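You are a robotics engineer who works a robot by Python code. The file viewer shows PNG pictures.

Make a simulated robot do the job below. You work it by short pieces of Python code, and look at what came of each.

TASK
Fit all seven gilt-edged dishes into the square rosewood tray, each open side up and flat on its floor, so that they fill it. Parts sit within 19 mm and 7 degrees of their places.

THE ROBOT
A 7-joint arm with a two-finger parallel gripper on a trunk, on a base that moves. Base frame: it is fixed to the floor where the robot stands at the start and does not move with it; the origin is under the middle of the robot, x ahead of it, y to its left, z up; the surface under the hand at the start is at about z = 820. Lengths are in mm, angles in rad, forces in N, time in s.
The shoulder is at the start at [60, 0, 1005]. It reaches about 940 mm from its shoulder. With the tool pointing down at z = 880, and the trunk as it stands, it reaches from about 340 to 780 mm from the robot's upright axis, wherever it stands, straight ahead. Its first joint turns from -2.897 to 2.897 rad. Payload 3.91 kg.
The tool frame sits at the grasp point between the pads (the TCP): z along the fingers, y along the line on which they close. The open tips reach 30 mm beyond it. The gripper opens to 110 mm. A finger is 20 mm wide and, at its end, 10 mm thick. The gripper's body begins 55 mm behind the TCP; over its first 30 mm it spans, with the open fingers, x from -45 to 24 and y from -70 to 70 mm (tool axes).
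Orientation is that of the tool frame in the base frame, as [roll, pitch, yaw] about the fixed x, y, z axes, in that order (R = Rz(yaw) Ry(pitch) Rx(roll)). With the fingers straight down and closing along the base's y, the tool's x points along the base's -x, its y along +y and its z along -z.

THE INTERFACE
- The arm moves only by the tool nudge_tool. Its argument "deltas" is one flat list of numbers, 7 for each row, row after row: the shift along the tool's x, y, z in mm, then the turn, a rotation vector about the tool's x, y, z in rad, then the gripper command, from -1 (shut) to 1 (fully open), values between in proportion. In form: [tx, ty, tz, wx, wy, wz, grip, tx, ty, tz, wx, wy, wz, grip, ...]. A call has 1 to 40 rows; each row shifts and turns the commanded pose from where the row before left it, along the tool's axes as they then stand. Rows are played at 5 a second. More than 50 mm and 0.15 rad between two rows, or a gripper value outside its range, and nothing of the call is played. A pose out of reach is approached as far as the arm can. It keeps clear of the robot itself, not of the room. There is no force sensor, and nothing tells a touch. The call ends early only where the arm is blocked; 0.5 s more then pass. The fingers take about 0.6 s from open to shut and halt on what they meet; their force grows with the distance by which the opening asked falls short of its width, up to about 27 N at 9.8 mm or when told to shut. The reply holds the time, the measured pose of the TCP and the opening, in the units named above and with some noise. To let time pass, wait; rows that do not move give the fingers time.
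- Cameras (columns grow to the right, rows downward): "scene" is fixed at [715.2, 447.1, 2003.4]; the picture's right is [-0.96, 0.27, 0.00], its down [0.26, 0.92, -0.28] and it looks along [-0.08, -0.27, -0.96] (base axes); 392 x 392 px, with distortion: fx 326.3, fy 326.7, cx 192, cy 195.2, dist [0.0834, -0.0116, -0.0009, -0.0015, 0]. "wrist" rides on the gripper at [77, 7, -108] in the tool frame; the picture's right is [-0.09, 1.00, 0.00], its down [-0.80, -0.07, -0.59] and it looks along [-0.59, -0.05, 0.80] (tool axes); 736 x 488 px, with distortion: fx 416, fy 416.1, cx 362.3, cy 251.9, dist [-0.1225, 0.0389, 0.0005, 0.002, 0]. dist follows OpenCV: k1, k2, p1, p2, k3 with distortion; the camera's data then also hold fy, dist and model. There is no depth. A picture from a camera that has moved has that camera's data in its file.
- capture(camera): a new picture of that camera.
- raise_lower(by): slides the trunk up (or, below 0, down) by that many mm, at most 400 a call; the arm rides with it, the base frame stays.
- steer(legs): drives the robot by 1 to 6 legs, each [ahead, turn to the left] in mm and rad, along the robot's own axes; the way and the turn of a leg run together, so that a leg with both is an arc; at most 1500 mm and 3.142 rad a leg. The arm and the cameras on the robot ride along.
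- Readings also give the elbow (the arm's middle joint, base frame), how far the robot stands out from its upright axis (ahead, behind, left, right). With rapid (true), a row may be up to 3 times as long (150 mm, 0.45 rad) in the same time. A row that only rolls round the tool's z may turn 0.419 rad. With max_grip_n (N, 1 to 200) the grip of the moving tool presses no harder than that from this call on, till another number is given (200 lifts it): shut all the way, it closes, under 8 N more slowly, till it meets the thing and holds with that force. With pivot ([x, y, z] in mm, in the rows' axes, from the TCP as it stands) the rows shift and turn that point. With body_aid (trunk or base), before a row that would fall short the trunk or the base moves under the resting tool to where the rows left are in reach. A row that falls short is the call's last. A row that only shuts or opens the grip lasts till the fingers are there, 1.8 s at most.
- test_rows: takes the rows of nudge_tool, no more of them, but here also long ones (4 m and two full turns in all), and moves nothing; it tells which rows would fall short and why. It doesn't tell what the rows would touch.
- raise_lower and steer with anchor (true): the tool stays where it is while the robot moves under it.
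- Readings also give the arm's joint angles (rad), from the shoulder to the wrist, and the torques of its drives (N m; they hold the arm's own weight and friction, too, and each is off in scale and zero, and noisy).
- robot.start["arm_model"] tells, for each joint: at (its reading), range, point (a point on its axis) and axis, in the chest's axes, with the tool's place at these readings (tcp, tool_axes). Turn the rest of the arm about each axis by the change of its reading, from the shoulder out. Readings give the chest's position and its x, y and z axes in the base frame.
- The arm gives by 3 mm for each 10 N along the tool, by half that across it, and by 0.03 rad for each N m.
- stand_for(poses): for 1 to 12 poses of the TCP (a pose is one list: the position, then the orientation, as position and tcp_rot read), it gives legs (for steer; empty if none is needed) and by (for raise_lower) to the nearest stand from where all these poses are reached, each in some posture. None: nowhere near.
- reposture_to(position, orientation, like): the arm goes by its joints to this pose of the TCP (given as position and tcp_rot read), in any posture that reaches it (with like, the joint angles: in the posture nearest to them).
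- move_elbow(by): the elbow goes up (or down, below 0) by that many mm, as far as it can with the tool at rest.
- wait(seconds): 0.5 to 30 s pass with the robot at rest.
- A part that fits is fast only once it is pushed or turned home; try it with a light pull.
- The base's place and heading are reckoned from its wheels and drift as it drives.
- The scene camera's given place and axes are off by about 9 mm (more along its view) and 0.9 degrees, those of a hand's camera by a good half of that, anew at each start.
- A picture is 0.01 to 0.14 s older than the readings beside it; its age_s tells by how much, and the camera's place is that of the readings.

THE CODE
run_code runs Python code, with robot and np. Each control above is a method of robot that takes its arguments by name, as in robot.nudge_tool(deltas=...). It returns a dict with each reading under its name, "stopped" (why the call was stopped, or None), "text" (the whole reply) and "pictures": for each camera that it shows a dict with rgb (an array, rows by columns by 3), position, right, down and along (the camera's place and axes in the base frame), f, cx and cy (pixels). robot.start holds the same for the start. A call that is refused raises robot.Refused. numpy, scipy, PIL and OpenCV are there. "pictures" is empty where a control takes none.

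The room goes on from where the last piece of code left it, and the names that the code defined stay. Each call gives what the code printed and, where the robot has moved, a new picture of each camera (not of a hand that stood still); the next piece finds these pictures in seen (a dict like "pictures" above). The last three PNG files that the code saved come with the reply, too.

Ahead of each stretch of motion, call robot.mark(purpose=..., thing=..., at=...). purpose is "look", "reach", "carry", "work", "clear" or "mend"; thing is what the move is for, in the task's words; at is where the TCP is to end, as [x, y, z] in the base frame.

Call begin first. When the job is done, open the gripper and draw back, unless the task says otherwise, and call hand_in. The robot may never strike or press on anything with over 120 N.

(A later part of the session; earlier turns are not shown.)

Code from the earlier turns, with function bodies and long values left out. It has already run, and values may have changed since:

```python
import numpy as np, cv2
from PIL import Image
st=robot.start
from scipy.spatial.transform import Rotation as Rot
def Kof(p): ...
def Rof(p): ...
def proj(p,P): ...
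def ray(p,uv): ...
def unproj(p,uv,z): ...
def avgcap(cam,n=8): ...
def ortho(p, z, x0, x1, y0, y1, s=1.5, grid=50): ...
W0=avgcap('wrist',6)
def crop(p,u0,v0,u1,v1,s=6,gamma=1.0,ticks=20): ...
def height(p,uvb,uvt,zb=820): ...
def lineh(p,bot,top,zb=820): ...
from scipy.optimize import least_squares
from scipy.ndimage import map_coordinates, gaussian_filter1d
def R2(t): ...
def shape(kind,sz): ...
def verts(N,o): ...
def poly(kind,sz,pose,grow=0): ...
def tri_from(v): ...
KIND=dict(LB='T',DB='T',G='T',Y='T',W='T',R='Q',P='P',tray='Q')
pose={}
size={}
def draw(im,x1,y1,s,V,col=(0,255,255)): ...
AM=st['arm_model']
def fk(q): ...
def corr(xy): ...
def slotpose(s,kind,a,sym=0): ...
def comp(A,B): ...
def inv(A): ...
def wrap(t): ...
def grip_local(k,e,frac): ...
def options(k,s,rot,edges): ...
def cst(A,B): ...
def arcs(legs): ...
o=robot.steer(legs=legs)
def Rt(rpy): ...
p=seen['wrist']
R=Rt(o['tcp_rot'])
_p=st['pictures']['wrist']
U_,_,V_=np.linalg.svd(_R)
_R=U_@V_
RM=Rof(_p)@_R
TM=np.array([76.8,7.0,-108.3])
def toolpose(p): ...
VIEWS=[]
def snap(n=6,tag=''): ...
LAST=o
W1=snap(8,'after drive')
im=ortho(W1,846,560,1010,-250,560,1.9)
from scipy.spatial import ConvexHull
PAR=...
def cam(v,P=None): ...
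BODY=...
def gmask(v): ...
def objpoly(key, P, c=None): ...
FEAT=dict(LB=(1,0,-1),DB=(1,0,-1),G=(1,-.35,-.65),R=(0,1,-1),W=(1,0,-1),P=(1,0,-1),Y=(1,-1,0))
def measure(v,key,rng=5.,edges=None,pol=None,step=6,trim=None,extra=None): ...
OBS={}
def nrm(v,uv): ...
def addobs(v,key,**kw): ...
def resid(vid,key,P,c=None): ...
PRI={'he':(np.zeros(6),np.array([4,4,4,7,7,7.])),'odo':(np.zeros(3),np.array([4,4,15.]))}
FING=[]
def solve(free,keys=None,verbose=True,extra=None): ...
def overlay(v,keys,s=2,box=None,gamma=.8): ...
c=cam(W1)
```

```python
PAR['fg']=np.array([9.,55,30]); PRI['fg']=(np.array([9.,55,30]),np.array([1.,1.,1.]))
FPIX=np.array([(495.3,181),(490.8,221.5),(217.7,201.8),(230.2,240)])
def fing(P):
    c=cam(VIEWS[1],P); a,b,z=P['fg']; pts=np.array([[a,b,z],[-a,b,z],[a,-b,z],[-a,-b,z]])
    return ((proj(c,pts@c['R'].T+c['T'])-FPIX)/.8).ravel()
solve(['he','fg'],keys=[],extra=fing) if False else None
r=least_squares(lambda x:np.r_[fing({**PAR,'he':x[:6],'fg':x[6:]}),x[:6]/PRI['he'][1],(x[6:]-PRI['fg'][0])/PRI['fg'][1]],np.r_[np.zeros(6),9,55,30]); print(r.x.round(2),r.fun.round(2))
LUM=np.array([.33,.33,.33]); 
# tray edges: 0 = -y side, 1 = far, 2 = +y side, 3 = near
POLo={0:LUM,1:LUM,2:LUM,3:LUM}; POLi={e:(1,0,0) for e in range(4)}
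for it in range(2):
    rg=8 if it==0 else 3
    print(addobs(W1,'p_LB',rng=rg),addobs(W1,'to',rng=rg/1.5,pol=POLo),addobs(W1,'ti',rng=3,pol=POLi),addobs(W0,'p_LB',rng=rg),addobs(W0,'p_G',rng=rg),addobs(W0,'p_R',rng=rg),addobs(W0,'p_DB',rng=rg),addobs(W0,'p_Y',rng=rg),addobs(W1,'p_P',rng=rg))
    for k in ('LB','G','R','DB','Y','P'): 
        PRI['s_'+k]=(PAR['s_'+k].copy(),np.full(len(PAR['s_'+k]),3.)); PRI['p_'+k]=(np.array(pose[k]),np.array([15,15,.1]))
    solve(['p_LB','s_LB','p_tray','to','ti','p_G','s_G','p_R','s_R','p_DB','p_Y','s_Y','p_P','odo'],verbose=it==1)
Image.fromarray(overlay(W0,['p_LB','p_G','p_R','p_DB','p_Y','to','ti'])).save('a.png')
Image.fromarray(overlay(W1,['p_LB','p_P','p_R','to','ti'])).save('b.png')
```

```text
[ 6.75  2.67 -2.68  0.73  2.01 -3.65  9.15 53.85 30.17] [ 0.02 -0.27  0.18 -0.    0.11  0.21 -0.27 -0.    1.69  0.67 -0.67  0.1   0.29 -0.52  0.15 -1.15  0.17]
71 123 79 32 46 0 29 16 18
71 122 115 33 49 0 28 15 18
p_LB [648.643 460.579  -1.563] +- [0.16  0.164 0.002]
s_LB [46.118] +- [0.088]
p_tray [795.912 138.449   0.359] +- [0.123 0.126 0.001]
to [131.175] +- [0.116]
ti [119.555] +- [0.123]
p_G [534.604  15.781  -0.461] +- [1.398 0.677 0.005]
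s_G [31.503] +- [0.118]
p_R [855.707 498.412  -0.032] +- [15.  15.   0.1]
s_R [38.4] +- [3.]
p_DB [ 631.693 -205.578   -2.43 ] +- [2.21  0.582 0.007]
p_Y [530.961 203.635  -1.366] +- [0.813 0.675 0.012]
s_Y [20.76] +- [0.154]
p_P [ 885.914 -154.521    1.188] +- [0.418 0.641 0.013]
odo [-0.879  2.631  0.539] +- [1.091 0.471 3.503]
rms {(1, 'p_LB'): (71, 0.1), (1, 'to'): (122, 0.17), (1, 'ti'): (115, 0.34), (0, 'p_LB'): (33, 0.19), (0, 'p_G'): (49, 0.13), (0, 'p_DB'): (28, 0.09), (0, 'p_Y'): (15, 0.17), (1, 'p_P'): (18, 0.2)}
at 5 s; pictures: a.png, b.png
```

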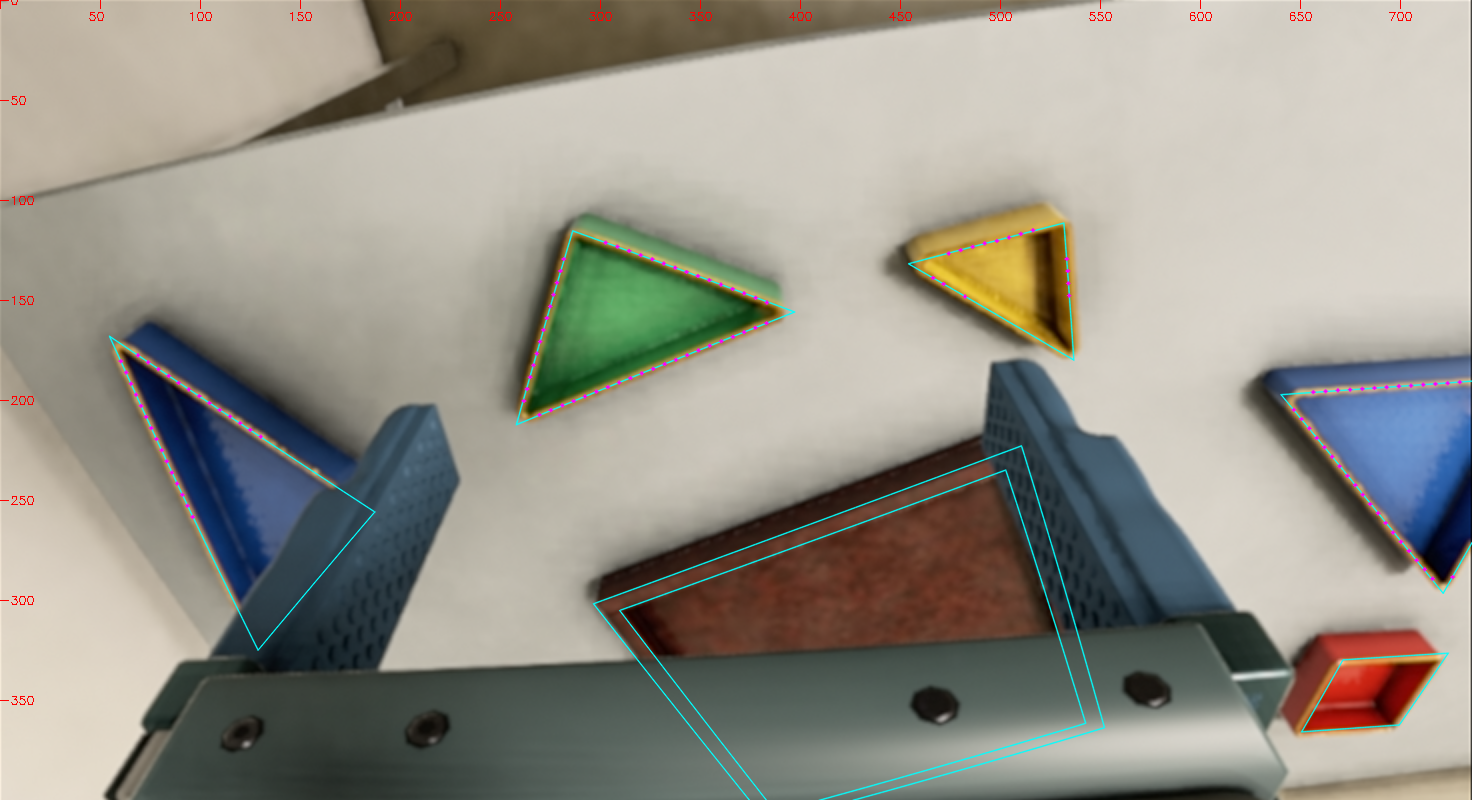

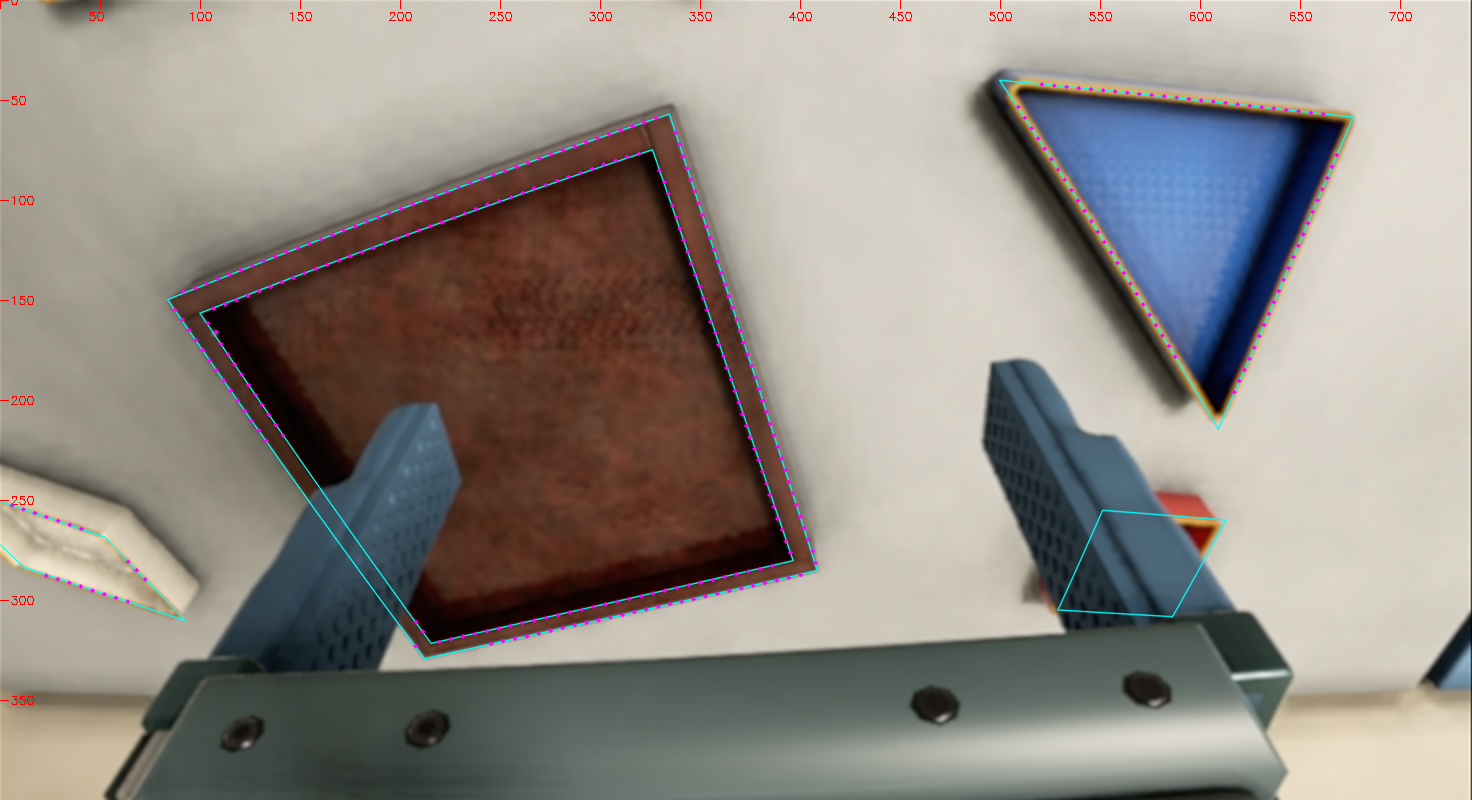

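```python
BODY=np.array([(0,488),(20,470),(55,415),(50,395),(70,350),(88,328),(135,325),(200,333),(400,323),(530,313),(590,305),(630,304),(647,335),(640,365),(645,400),(700,488)],np.int32)
print(addobs(W0,'p_R',rng=3))
PRI['zr']=(np.array([848.]),np.array([5.])); PRI['zt']=(np.array([844.]),np.array([5.]))
solve(['he','fg','zr','p_LB','s_LB','p_tray','to','ti','p_G','s_G','p_R','s_R','p_DB','p_Y','s_Y','p_P','odo'],extra=fing)
def Rdown(phi): return Rot.from_rotvec([0,0,phi]).as_matrix()@np.diag([-1.,1,-1])
def yawof(R): return np.arctan2(-R[1,0],-R[0,0])
def now():
    return toolpose(robot.capture(camera='wrist')['pictures']['wrist'])
def gcmd(w): return float(np.clip(2*w/110-1,-1,1))
GRIP=1.0
def plan(wps,phi,w=None,v=42,wv=.13,rad=40,acc=14,turn=(0,1),gspan=(0,.8),tilt=None,start=None,vend=None):
    """rounded polyline through wps, smooth speed; yaw -> phi (unwrapped about the present yaw) over the share 'turn' of the way"""
    t0,R0=start or now(); pts=[t0]+[np.array(p,float) for p in wps]; path=[pts[0]]
    for i in range(1,len(pts)-1):
        a,b=pts[i-1]-pts[i],pts[i+1]-pts[i]; la,lb=np.linalg.norm(a),np.linalg.norm(b); r_=rad[i-1] if np.ndim(rad) else rad
        ra=min(r_,la*(.95 if i==1 else .5)); rb=min(r_*1.5,lb*(.95 if i==len(pts)-2 else .5)) if lb>la else min(r_,lb*(.95 if i==len(pts)-2 else .5))
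        A,B=pts[i]+a/la*ra,pts[i]+b/lb*rb
        path+=[(1-s)**2*A+2*s*(1-s)*pts[i]+s*s*B for s in np.linspace(0,1,20)]
    path=np.array(path+[pts[-1]]); S=np.r_[0,np.cumsum(np.linalg.norm(np.diff(path,axis=0),axis=1))]; L=max(S[-1],1e-6)
    u=np.linspace(0,1,801); X=np.stack([np.interp(u*L,S,path[:,i]) for i in range(3)],1)
    p0=yawof(R0); dphi=phi-p0
    x=np.clip((u-turn[0])/(turn[1]-turn[0]),0,1); fr=np.cumsum(np.clip(np.minimum(x,1-x)/.15,0,1)); fr=(fr-fr[0])/(fr[-1]-fr[0])
    ds=np.maximum(L/800,abs(dphi)*np.diff(fr)*v/wv); s=np.r_[0,np.cumsum(ds)]; sm=(s[1:]+s[:-1])/2
    vel=np.minimum(v,np.minimum(np.sqrt(2*acc*sm),np.sqrt(2*(vend or acc)*(s[-1]-sm)))); T=np.r_[0,np.cumsum(ds/vel)]; n=max(1,int(np.ceil(T[-1])))
    uu=np.interp(np.linspace(0,T[-1],n+1),T,u)
    E0=Rot.from_matrix(Rdown(p0).T@R0).as_rotvec(); E1=np.zeros(3) if tilt is None else np.array(tilt,float)
    rows=[]; tp,Rp=t0,R0; g1=GRIP if w is None else gcmd(w)
    for ui in uu[1:]:
        f=np.interp(ui,u,fr); t=np.array([np.interp(ui,u,X[:,i]) for i in range(3)]); R=Rdown(p0+dphi*f)@Rot.from_rotvec(E0+(E1-E0)*f).as_matrix()
        g=GRIP+(g1-GRIP)*np.clip((ui-gspan[0])/(gspan[1]-gspan[0]),0,1)
        rows.append(list(Rp.T@(t-tp))+list(Rot.from_matrix(Rp.T@R).as_rotvec())+[g]); tp,Rp=t,R
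    return np.array(rows)
def run(rows,**kw):
    global GRIP,LAST
    rows=np.asarray(rows,float)
    for i in range(0,len(rows),40):
        o=robot.nudge_tool(deltas=[float(x) for x in rows[i:i+40].ravel()],**kw); LAST=o; GRIP=float(rows[i:i+40][-1,6])
        if o['stopped']: print('STOPPED',o['stopped'],o['text']); break
    t,R=now(); print('rows',len(rows),'t',o['time'],'tcp',t.round(1),'yaw',round(yawof(R),4),'tilt',Rot.from_matrix(Rdown(yawof(R)).T@R).as_rotvec().round(4),'w',o['width'],'q',o['joint angles'],'read',o['position'])
    return o
def test(rows): print(robot.test_rows(deltas=[float(x) for x in np.asarray(rows)[:40].ravel()])['text'])
def gpose(k,e,dist,flip,key=None):
    # grip on edge e, 'dist' mm from the edge's start (negative: from its end); gives x,y,phi
    V=poly(KIND[k],PAR['s_'+k],PAR[key or 'p_'+k]); A,B=V[e],V[(e+1)%len(V)]; d=(B-A)/np.linalg.norm(B-A)
    g=A+d*dist if dist>0 else B+d*dist
    return g,wrap(np.arctan2(d[1],d[0])+flip-np.pi)
g,ph=gpose('LB',2,-53,0); print(g,ph)
rows=plan([[g[0],g[1]-25,975],[g[0],g[1],918]],ph,w=32,rad=70); print(rows.round(2)); test(rows)
```

```text
0
he [ 6.453  2.567 -2.109  0.479  1.879 -3.954] +- [1.198 0.549 2.065 2.221 2.229 3.099]
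fg [ 9.112 53.652 30.194] +- [0.216 0.748 0.971]
zr [849.541] +- [3.192]
p_LB [640.386 462.367  -1.559] +- [1.49  2.117 0.004]
s_LB [46.105] +- [0.404]
p_tray [789.997 140.228   0.364] +- [1.122 1.017 0.003]
to [131.772] +- [0.774]
ti [120.093] +- [0.712]
p_G [528.544  17.116  -0.456] +- [2.022 1.925 0.006]
s_G [31.518] +- [0.273]
p_R [855.707 498.412  -0.032] +- [15.  15.   0.1]
s_R [38.4] +- [3.]
p_DB [ 626.655 -203.961   -2.424] +- [2.833 3.762 0.008]
p_Y [524.019 205.099  -1.362] +- [1.605 0.812 0.012]
s_Y [20.77] +- [0.231]
p_P [ 880.292 -152.144    1.194] +- [3.082 2.791 0.015]
odo [-0.23   1.084  1.215] +- [1.823 1.653 3.56 ]
rms {(1, 'p_LB'): (71, 0.11), (1, 'to'): (122, 0.18), (1, 'ti'): (115, 0.3), (0, 'p_LB'): (33, 0.2), (0, 'p_G'): (49, 0.13), (0, 'p_DB'): (28, 0.09), (0, 'p_Y'): (15, 0.17), (1, 'p_P'): (18, 0.19)}
[646.73453254 508.55039558] 0.01184483698919081
[[-1.41  6.79  3.62 -0.    0.    0.    0.96]
 [-3.82 18.49  9.86 -0.    0.    0.    0.85]
 [-6.14 30.25 16.12 -0.    0.    0.01  0.66]
 [-6.75 35.96 19.11 -0.    0.    0.02  0.44]
 [-6.04 36.08 19.12 -0.    0.    0.02  0.22]
 [-5.33 36.19 19.12 -0.    0.    0.02  0.  ]
 [-4.52 35.81 19.99 -0.    0.    0.02 -0.21]
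 [-3.15 32.06 25.69 -0.    0.    0.02 -0.42]
 [-1.42 21.96 26.91 -0.    0.    0.01 -0.42]
 [-0.33 10.39 18.57 -0.    0.    0.   -0.42]
 [-0.05  3.22  7.12 -0.    0.    0.   -0.42]]
every row is in reach
at 5 s; pictures: scene, wrist
```

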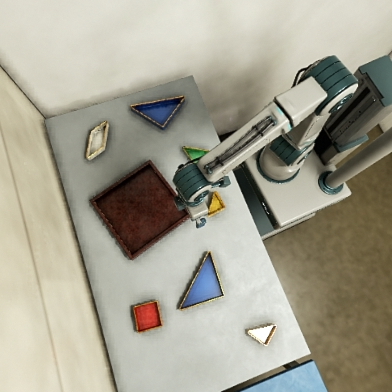

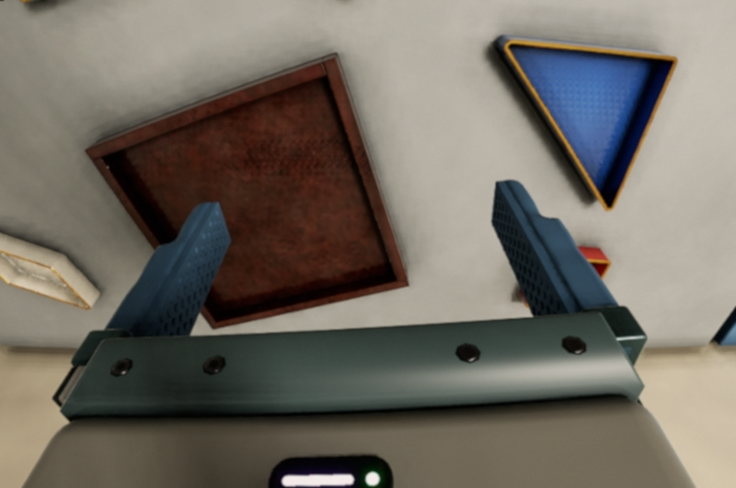

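```python
robot.mark(purpose='reach',thing='first large blue triangular dish',at=[float(g[0]),float(g[1]),862])
run(rows)
def snap(n=6,tag=''):
    p=avgcap('wrist',n); p['tcp'],p['Rt']=toolpose(p); p['tag']=tag; p['width']=LAST['width']; p['read']={k:v for k,v in LAST.items() if k not in('pictures','text')}
    p['id']=len(VIEWS); VIEWS.append(p); k='v_%d'%p['id']; PAR[k]=np.zeros(6); PRI[k]=(np.zeros(6),np.array([.3,.3,.3,.7,.7,.7]))
    return p
v=snap(6,'above LB')
print(addobs(v,'p_LB',rng=14))
Image.fromarray(overlay(v,['p_LB','p_R'])).save('a.png')
```

```text
rows 11 t 7.9 tcp [644.7 510.1 917.1] yaw 0.0148 tilt [-0.0035  0.0011  0.    ] w 31.9 q [-0.641, 0.621, -0.005, 1.559, 0.007, 0.96, 0.766] read [645.1, 508.8, 916.6]
120
at 8 s; pictures: scene, wrist, a.png
```

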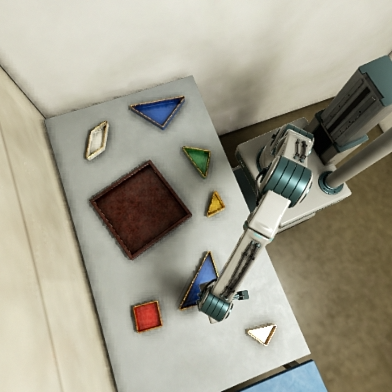

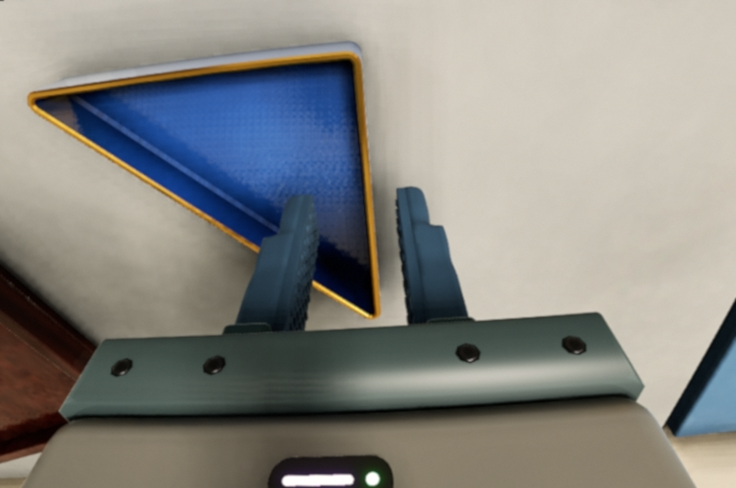

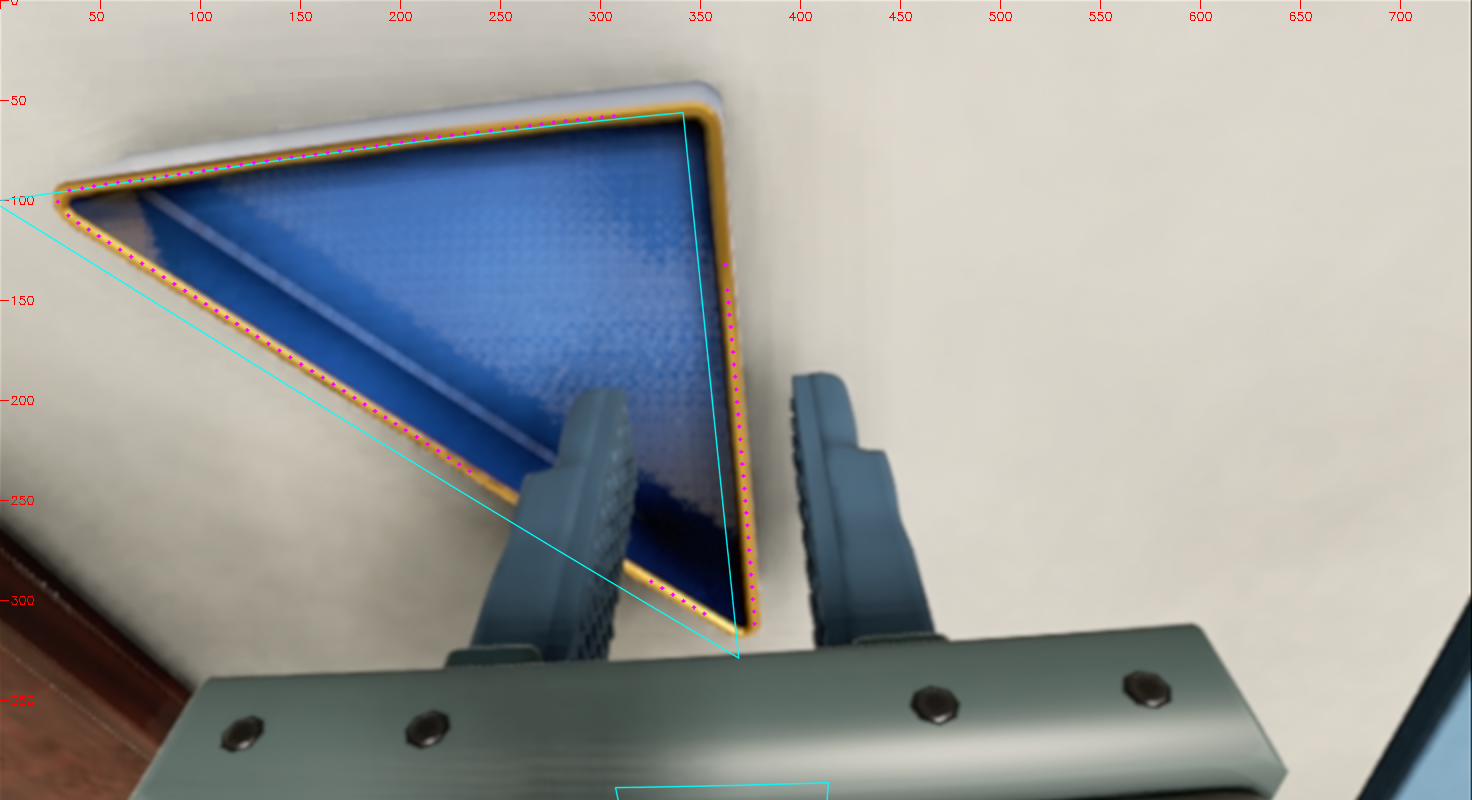

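```python
PRI['zr']=(np.array([846.]),np.array([15.]))
for k in list(PRI):
    if k.startswith('p_'): PRI[k]=(PRI[k][0],np.array([40,40,.2]))
PAR['v_1']=np.zeros(6); PRI['v_1']=PRI['v_2']
def allfree():
    f=['he','fg','odo']+sorted({k for _,k in OBS})+sorted({'s_'+k.split('_')[1] for _,k in OBS if '_' in k})+['p_tray','zr']+['v_%d'%i for i in sorted({i for i,_ in OBS}) if i>0]
    if any(k[0]=='i' for _,k in OBS): f.append('zin')
    if len({i for i,k in OBS if k in('to','ti')})>1: f.append('zt')
    return f
solve(allfree(),extra=fing,verbose=0)
print(addobs(v,'p_LB',rng=5),addobs(W0,'p_R',rng=5))
solve(allfree(),extra=fing,verbose=2)
print([np.median(OBS[(2,'p_LB')][0][OBS[(2,'p_LB')][0][:,0]==e,3]) for e in range(3)])
Image.fromarray(overlay(v,['p_LB','to','ti'])).save('a.png')
```

```text
126 9
he [ 6.904  2.956 -2.687  2.676  1.221 -3.925] +- [1.257 0.321 2.176 1.349 1.927 1.779]
fg [ 9.154 53.884 30.147] +- [0.221 0.784 0.977]
odo [-3.512 -2.374  2.933] +- [1.25  0.898 3.302]
p_DB [ 627.355 -216.352   -2.422] +- [7.756 2.861 0.008]
p_G [529.025  11.543  -0.454] +- [2.024 1.008 0.005]
p_LB [642.228 467.082  -1.557] +- [1.256 0.357 0.002]
p_P [ 889.694 -162.159    1.206] +- [2.738 4.211 0.016]
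p_R [855.828 504.167  -0.036] +- [3.244 3.242 0.019]
p_Y [523.889 204.052  -1.359] +- [1.576 0.849 0.012]
ti [120.476] +- [0.744]
to [132.184] +- [0.81]
s_DB [46.454] +- [2.944]
s_G [32.312] +- [0.135]
s_LB [47.099] +- [0.114]
s_P [27.055 36.5  ] +- [0.345 2.983]
s_R [38.433] +- [2.983]
s_Y [21.253] +- [0.162]
p_tray [790.551 139.51    0.364] +- [1.136 0.761 0.002]
zr [841.284] +- [2.138]
v_1 [-0.019 -0.006 -0.049  0.051 -0.071  0.134] +- [0.287 0.294 0.287 0.666 0.685 0.674]
v_2 [ 0.04   0.019  0.073 -0.034  0.022 -0.071] +- [0.288 0.296 0.29  0.695 0.694 0.679]
rms {(1, 'p_LB'): (71, 0.14), (1, 'to'): (122, 0.19), (1, 'ti'): (115, 0.3), (0, 'p_LB'): (33, 0.19), (0, 'p_G'): (49, 0.12), (0, 'p_DB'): (28, 0.1), (0, 'p_Y'): (15, 0.17), (1, 'p_P'): (18, 0.09), (2, 'p_LB'): (126, 0.24), (0, 'p_R'): (9, 0.02)}
[np.float64(3.1789575822888816), np.float64(3.816965984330441), np.float64(3.6141049899130193)]
at 8 s; pictures: a.png
```

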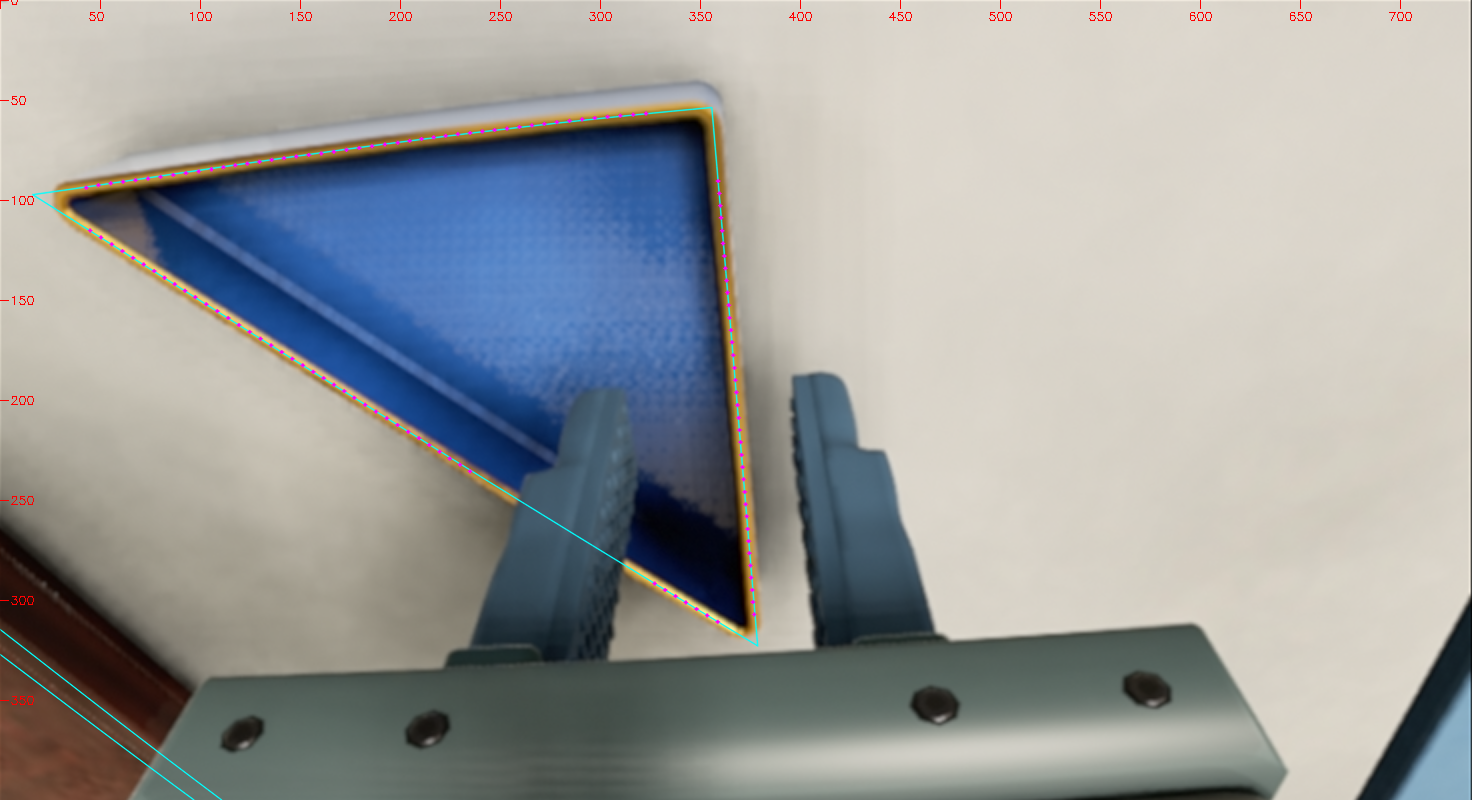

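```python
Image.fromarray(np.hstack([crop(v,265,180,345,260,9,.7),crop(v,375,170,455,250,9,.7)])).save('a.png')
Image.fromarray(crop(v,0,30,390,330,3.8,.7)).save('b.png')
c=cam(v); a,b,z=PAR['fg']; b=b-55+31.9/2
print(proj(c,np.array([[a,b,z],[-a,b,z],[a,-b,z],[-a,-b,z]])@c['R'].T+c['T']))
```

```text
[[392.55816505 187.8599964 ]
 [394.47881214 228.10830516]
 [315.21786737 193.68828235]
 [321.85659474 233.16636844]]
at 8 s; pictures: a.png, b.png
```

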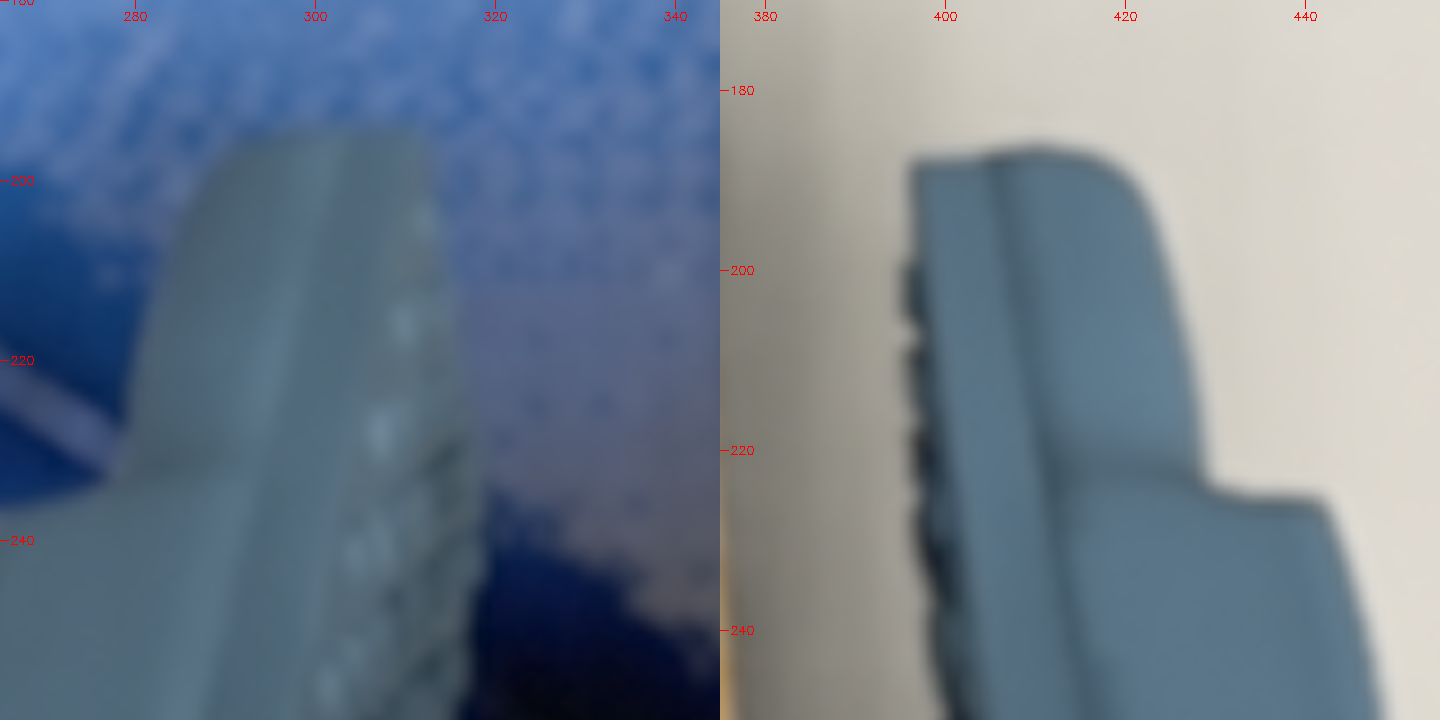

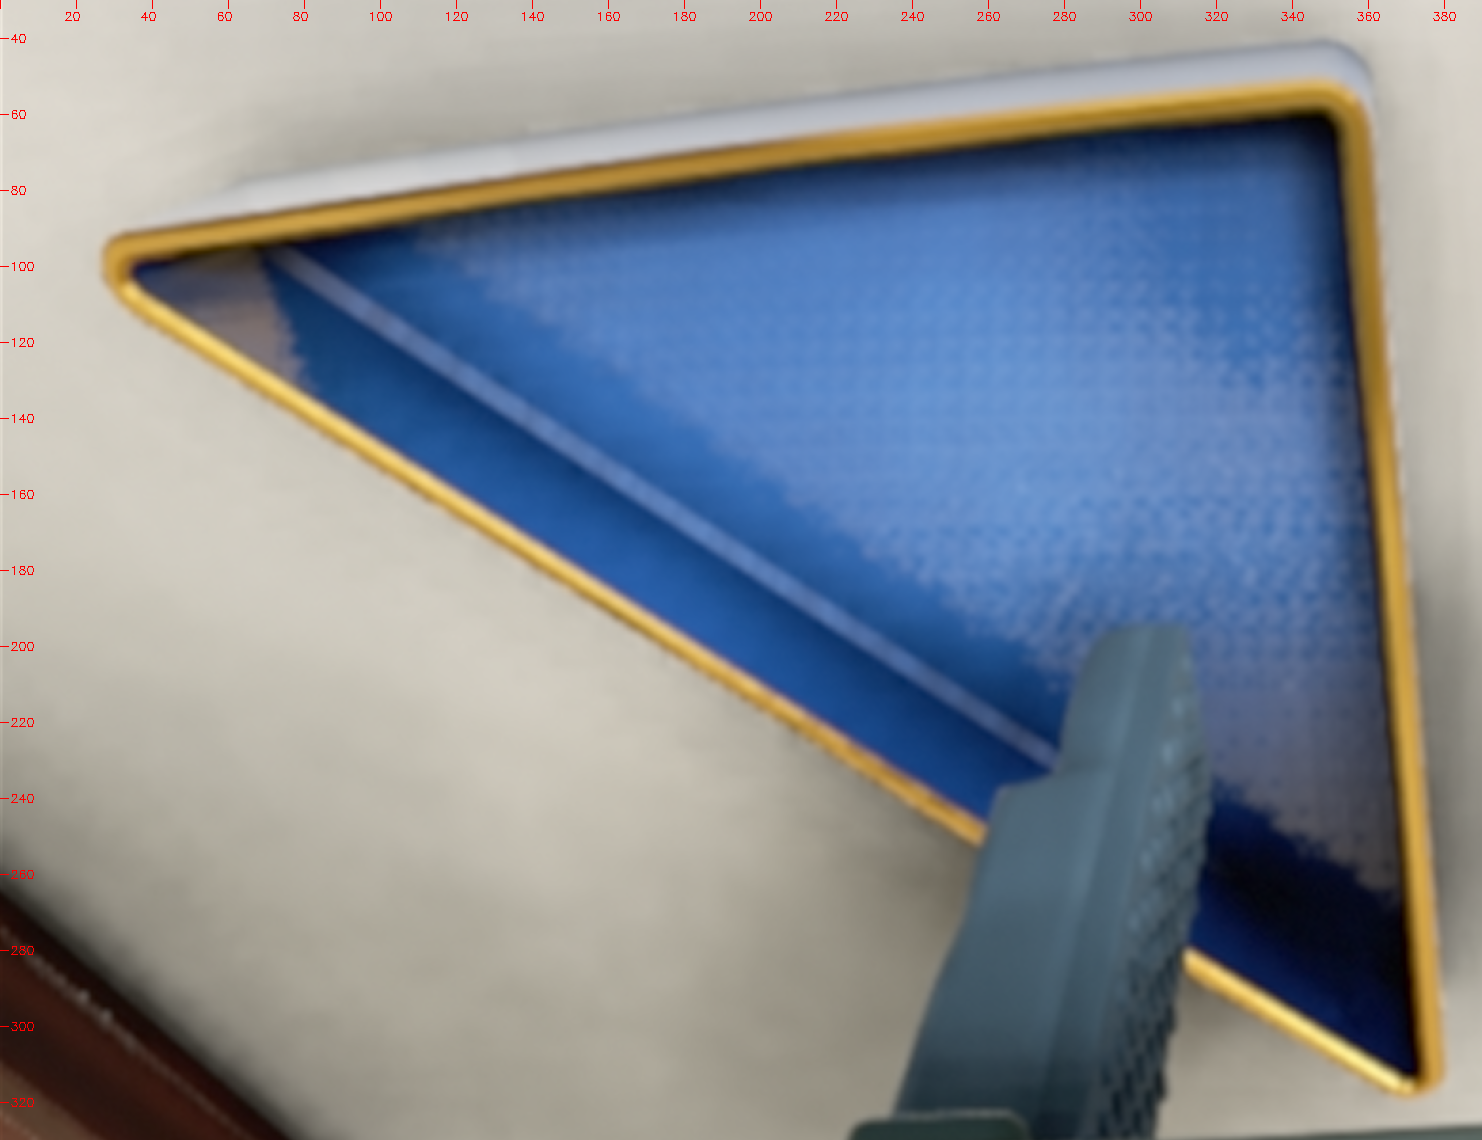

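```python
PRI['he']=(np.zeros(6),np.array([7,5,7,7,7,7.]))
PRI['fg']=(np.array([9.,55.5,30]),np.array([1.,1.,.5]))
FP2=[(31.9,np.array([(396.2,187.4),(312.4,194.2)]))]
def fing(P):
    c=cam(VIEWS[1],P); a,b,z=P['fg']; pts=[[a,b,z],[-a,b,z],[a,-b,z],[-a,-b,z]]; px=[FPIX]
    for w_,pp in FP2: bb=b-55+w_/2; pts+=[[a,bb,z],[a,-bb,z]]; px.append(pp)
    return ((proj(c,np.array(pts)@c['R'].T+c['T'])-np.vstack(px))/.6).ravel()
solve(allfree(),extra=fing,verbose=1); print(fing(PAR).round(1))
c=cam(v)
def zfrom(c,key,e,uv,grow):
    k=key.split('_')[1] if '_' in key else None
    V=poly(KIND[k],PAR['s_'+k],PAR[key],grow) if k else poly('Q',PAR[key],PAR['p_tray'],grow)
    A,B=V[e],V[(e+1)%len(V)]; n=np.array([B[1]-A[1],A[0]-B[0],0]); n/=np.linalg.norm(n); d=ray(c,uv); t=((np.r_[A,0]-c['position'])@n)/(d@n); return (c['position']+d*t[:,None])[:,2].round(1)
print('floor',zfrom(c,'p_LB',1,[(140,138.5),(200,178.5),(260,219)],-1.7))
print('bottom',zfrom(c,'p_LB',0,[(100,72.5),(200,57),(300,44)],1.7))
c0=cam(W0); print('bottom',zfrom(c0,'p_LB',0,[(660,183),(700,179.5),(730,177.5)],1.7), zfrom(c0,'p_G',2,[(320,116.5),(360,131.5)],1.7),zfrom(c0,'p_DB',0,[(100,176),(150,210)],1.7))
```

```text
he [ 9.614  3.18  -7.385  2.315  1.314 -3.814] +- [0.53  0.26  0.923 1.292 1.848 1.562]
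fg [ 9.445 55.617 30.037] +- [0.131 0.236 0.498]
odo [-3.73  -2.915  2.907] +- [1.232 0.863 3.299]
p_DB [ 624.516 -216.643   -2.422] +- [7.648 2.848 0.008]
p_G [526.147  11.298  -0.454] +- [1.59  0.99  0.005]
p_LB [639.584 467.248  -1.557] +- [0.583 0.319 0.002]
p_P [ 886.964 -162.314    1.206] +- [2.374 4.206 0.016]
p_R [853.383 504.378  -0.036] +- [3.071 3.234 0.019]
p_Y [521.061 203.947  -1.359] +- [1.026 0.831 0.012]
ti [121.975] +- [0.383]
to [133.83] +- [0.409]
s_DB [46.494] +- [2.944]
s_G [32.33] +- [0.135]
s_LB [47.149] +- [0.112]
s_P [27.053 36.491] +- [0.342 2.983]
s_R [38.447] +- [2.983]
s_Y [21.271] +- [0.162]
p_tray [790.8   138.238   0.364] +- [0.913 0.545 0.002]
zr [845.726] +- [1.034]
rms {(1, 'p_LB'): (71, 0.14), (1, 'to'): (122, 0.19), (1, 'ti'): (115, 0.3), (0, 'p_LB'): (33, 0.19), (0, 'p_G'): (49, 0.13), (0, 'p_DB'): (28, 0.1), (0, 'p_Y'): (15, 0.17), (1, 'p_P'): (18, 0.09), (2, 'p_LB'): (126, 0.24), (0, 'p_R'): (9, 0.02)}
[ 0.2 -0.1  0.4  0.2  0.4  0.1 -0.1 -0.2 -0.5  0.4 -0.3 -0.4]
floor [819.5 820.1 821.4]
bottom [821.7 818.2 815.5]
bottom [821.3 819.4 819.4] [821.9 822.5] [817.6 817.4]
at 8 s; pictures: none, as the robot has not moved
```

```python
g,ph=gpose('LB',2,-53,0); print(g,ph)
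robot.mark(purpose='reach',thing='first large blue triangular dish',at=[float(g[0]),float(g[1]),859.5])
run(plan([[g[0],g[1],890],[g[0],g[1],859.5]],ph,v=25,acc=10,turn=(0,.7)))
v=snap(6,'at LB open'); print(addobs(v,'p_LB',rng=6))
solve(allfree(),extra=fing,verbose=0); print(PAR['he'],PAR['zr'],PAR['p_LB'],gpose('LB',2,-53,0))
Image.fromarray(overlay(v,['p_LB'])).save('a.png')
```

```text
[644.8042421  514.47116009] 0.013362386375577628
rows 5 t 9.4 tcp [647.7 514.1 860.1] yaw 0.0158 tilt [-0.0025  0.0008  0.    ] w 31.9 q [-0.644, 0.712, -0.005, 1.58, 0.009, 0.848, 0.768] read [646.0, 513.7, 860.9]
48
[ 9.81677072  3.26610751 -7.14119395  2.34535212 -0.51232683 -2.81877194] [846.64737771] [640.20101023 467.11797728  -1.55910614] (array([645.57458562, 514.25972356]), np.float64(0.011690188706282356))
at 9 s; pictures: scene, wrist, a.png
```

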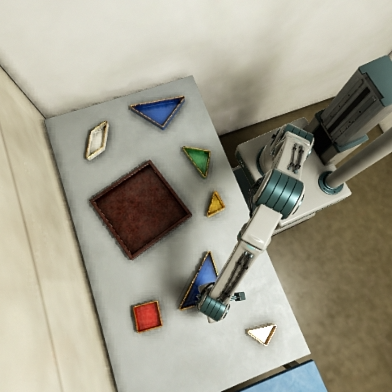

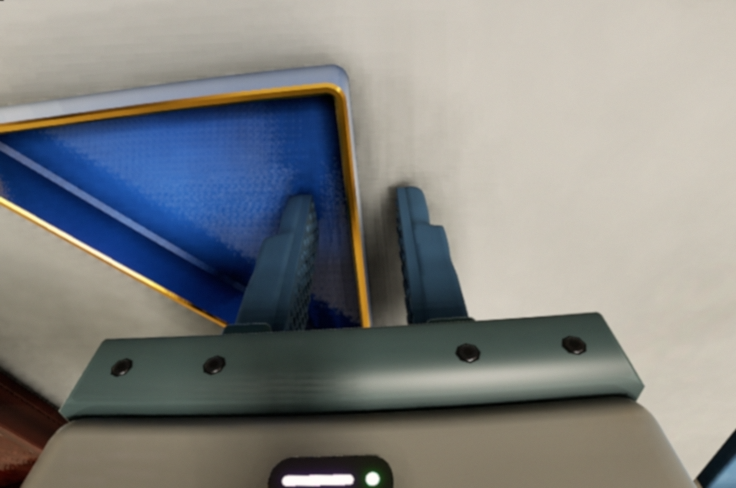

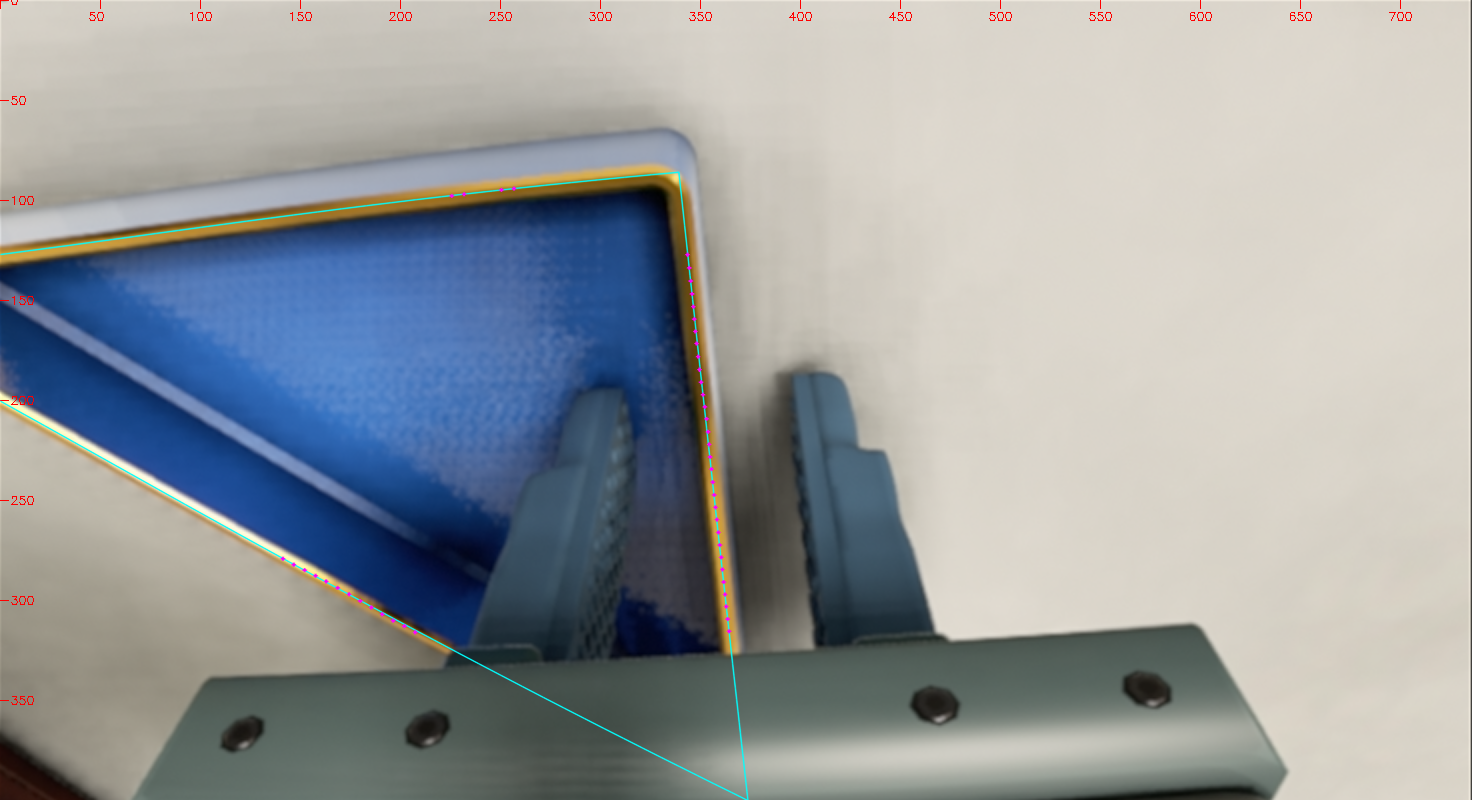

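```python
print(addobs(v,'p_LB',rng=5)); solve(allfree(),extra=fing,verbose=0); print(PAR['he'],PAR['zr'],PAR['p_LB'])
run([[0,0,0,0,0,0,-1]])
def inithand(k,v,src):
    c=cam(v); V=objpoly(src,PAR); L=(V-c['T'])@c['R']; L=np.c_[L[:,0],-L[:,1],-L[:,2]]
    V0=poly(KIND[k],PAR['s_'+k],[0,0,0]); e=L[1]-L[0]; th=np.arctan2(e[1],e[0]); t=L[:,:2].mean(0)-R2(th)@V0.mean(0)
    return np.array([t[0],t[1],th,L[:,2].mean(),0,0])
def fithand(k,v,key,init,rngs=(8,4),**kw):
    PAR[key]=np.array(init,float); PRI[key]=(np.array(init,float),np.array([5,5,.1,3,40,40]))
    for rg in rngs:
        n=addobs(v,key,rng=rg,**kw); solve([key],keys=[(v['id'],key)],verbose=rg==rngs[-1])
v=snap(6,'LB gripped'); h0=inithand('LB',v,'p_LB'); print(h0.round(3)); fithand('LB',v,'h_LB_0',h0)
Image.fromarray(overlay(v,['h_LB_0'])).save('a.png')
```

```text
112
[ 9.87515393  3.25599994 -7.11271175  2.22881202 -0.90104371 -2.72807792] [846.67733495] [640.22775958 467.12107039  -1.5577847 ]
rows 1 t 9.9 tcp [646.9 514.4 860.9] yaw 0.0153 tilt [ 0.0022  0.0024 -0.    ] w 4.3 q [-0.646, 0.716, -0.007, 1.571, 0.005, 0.859, 0.771] read [646.2, 514.2, 860.6]
[  7.401  47.177   1.568 -14.372   0.      0.   ]
h_LB_0 [  6.766  46.792   1.571 -14.721 -21.227  12.163] +- [ 0.526  0.318  0.005  2.265 13.22  17.682]
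rms {(4, 'h_LB_0'): (94, 0.32)}
at 10 s; pictures: scene, wrist, a.png
```

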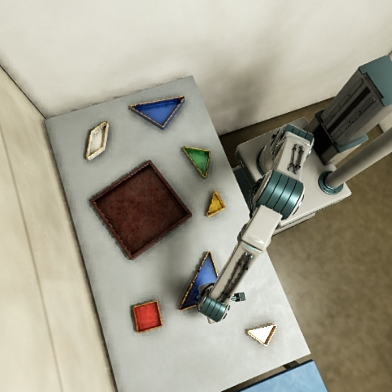

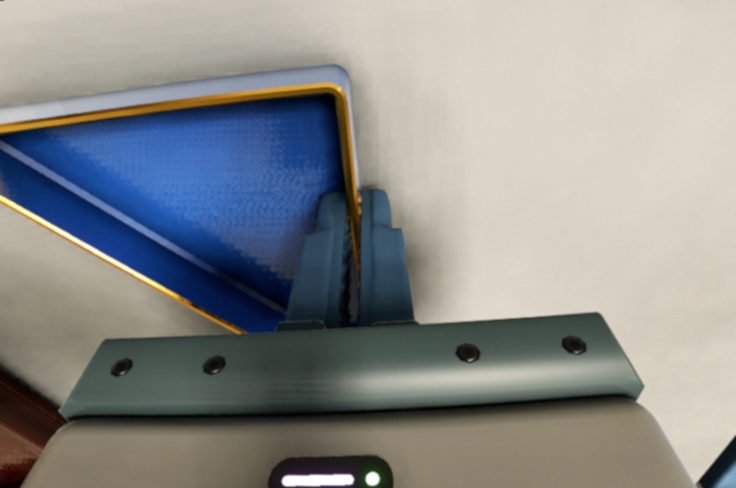

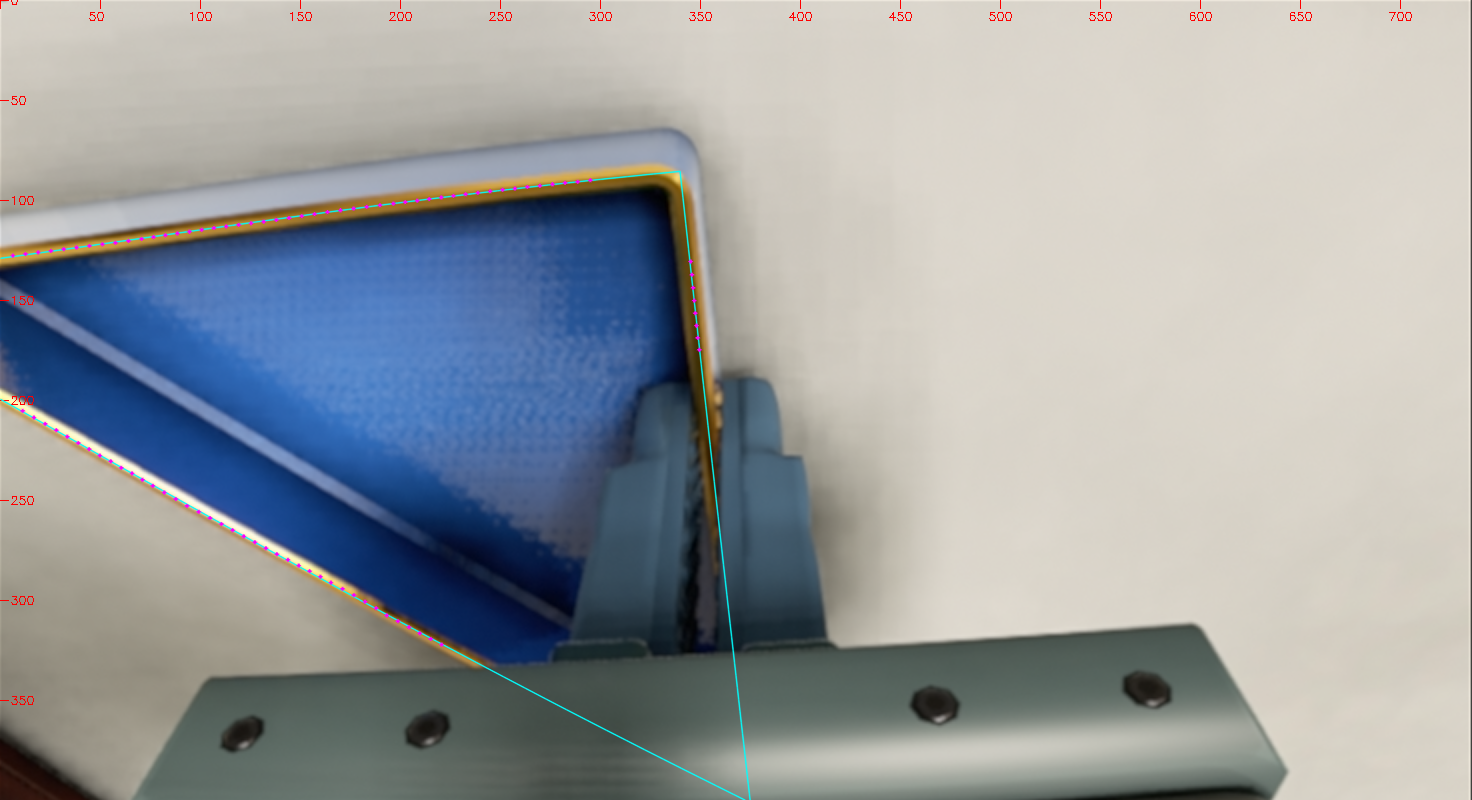

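```python
a,b=VIEWS[3],VIEWS[4]
for q in VIEWS[1:]: print(q['tag'],q['tcp'].round(1),Rot.from_matrix(q['Rt']).as_euler('xyz').round(4),q['read']['position'],q['read']['tcp_rot'],q['read']['chest position'],q['read']['chest axes'][2])
def edgepos(q,p0,p1):
    s=np.linspace(0,1,200); P=np.array(p0)+s[:,None]*(np.array(p1)-p0); f=map_coordinates(q['rgb'].mean(2),P[:,::-1].T,order=3); g=abs(np.gradient(gaussian_filter1d(f,3))); i=g.argmax(); return P[i].round(2)
for p0,p1 in [((10,360),(10,390)),((35,380),(35,405)),((700,460),(730,460)),((690,478),(715,478))]:
    pa,pb=edgepos(a,p0,p1),edgepos(b,p0,p1); X=unproj(cam(a),[pa],835); print(pa,pb,'pred',proj(cam(b),X).round(2))
for q in (VIEWS[1],VIEWS[2],a,b):
    t,R,_=fk(q['read']['joint angles']); A=np.array(q['read']['chest axes']).T; print((A@t+q['read']['chest position']).round(1),Rot.from_matrix(A@R).as_euler('xyz').round(4))
```

```text
after drive [ 632.8  238.7 1103.4] [-3.1404  0.0002 -2.9938] [632.9, 240.2, 1103.7] [-3.141, 0.002, -2.994] [189.6, 104.4, 1004.8] [-0.0001, 0.0001, 1.0]
above LB [644.7 510.1 917.1] [ 3.1381 -0.0011 -3.1268] [645.1, 508.8, 916.6] [3.139, 0.0, -3.126] [189.7, 104.5, 1004.8] [0.0, 0.0002, 1.0]
at LB open [647.7 514.1 860.1] [ 3.1391 -0.0008 -3.1257] [646.0, 513.7, 860.9] [3.139, 0.0, -3.124] [189.7, 104.5, 1004.8] [0.0, 0.0002, 1.0]
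LB gripped [646.9 514.4 860.9] [-3.1394 -0.0024 -3.1263] [646.2, 514.2, 860.6] [-3.139, -0.004, -3.126] [189.7, 104.5, 1004.8] [0.0, 0.0001, 1.0]
[ 10.   372.81] [ 10.   371.01] pred [[ 12.26 369.73]]
[ 35.   391.18] [ 35.   389.55] pred [[ 36.91 388.19]]
[709.95 460.  ] [714.77 460.  ] pred [[709.94 460.43]]
[695.4 478. ] [699.92 478.  ] pred [[695.42 478.49]]
[ 632.9  240.  1103.3] [-3.1415  0.0014 -2.9937]
[644.7 510.6 917.5] [ 3.1386 -0.0008 -3.1258]
[646.4 514.8 860.1] [ 3.1381 -0.0012 -3.1264]
[647.3 515.1 860.4] [-3.1379 -0.0026 -3.1263]
at 10 s; pictures: none, as the robot has not moved
```

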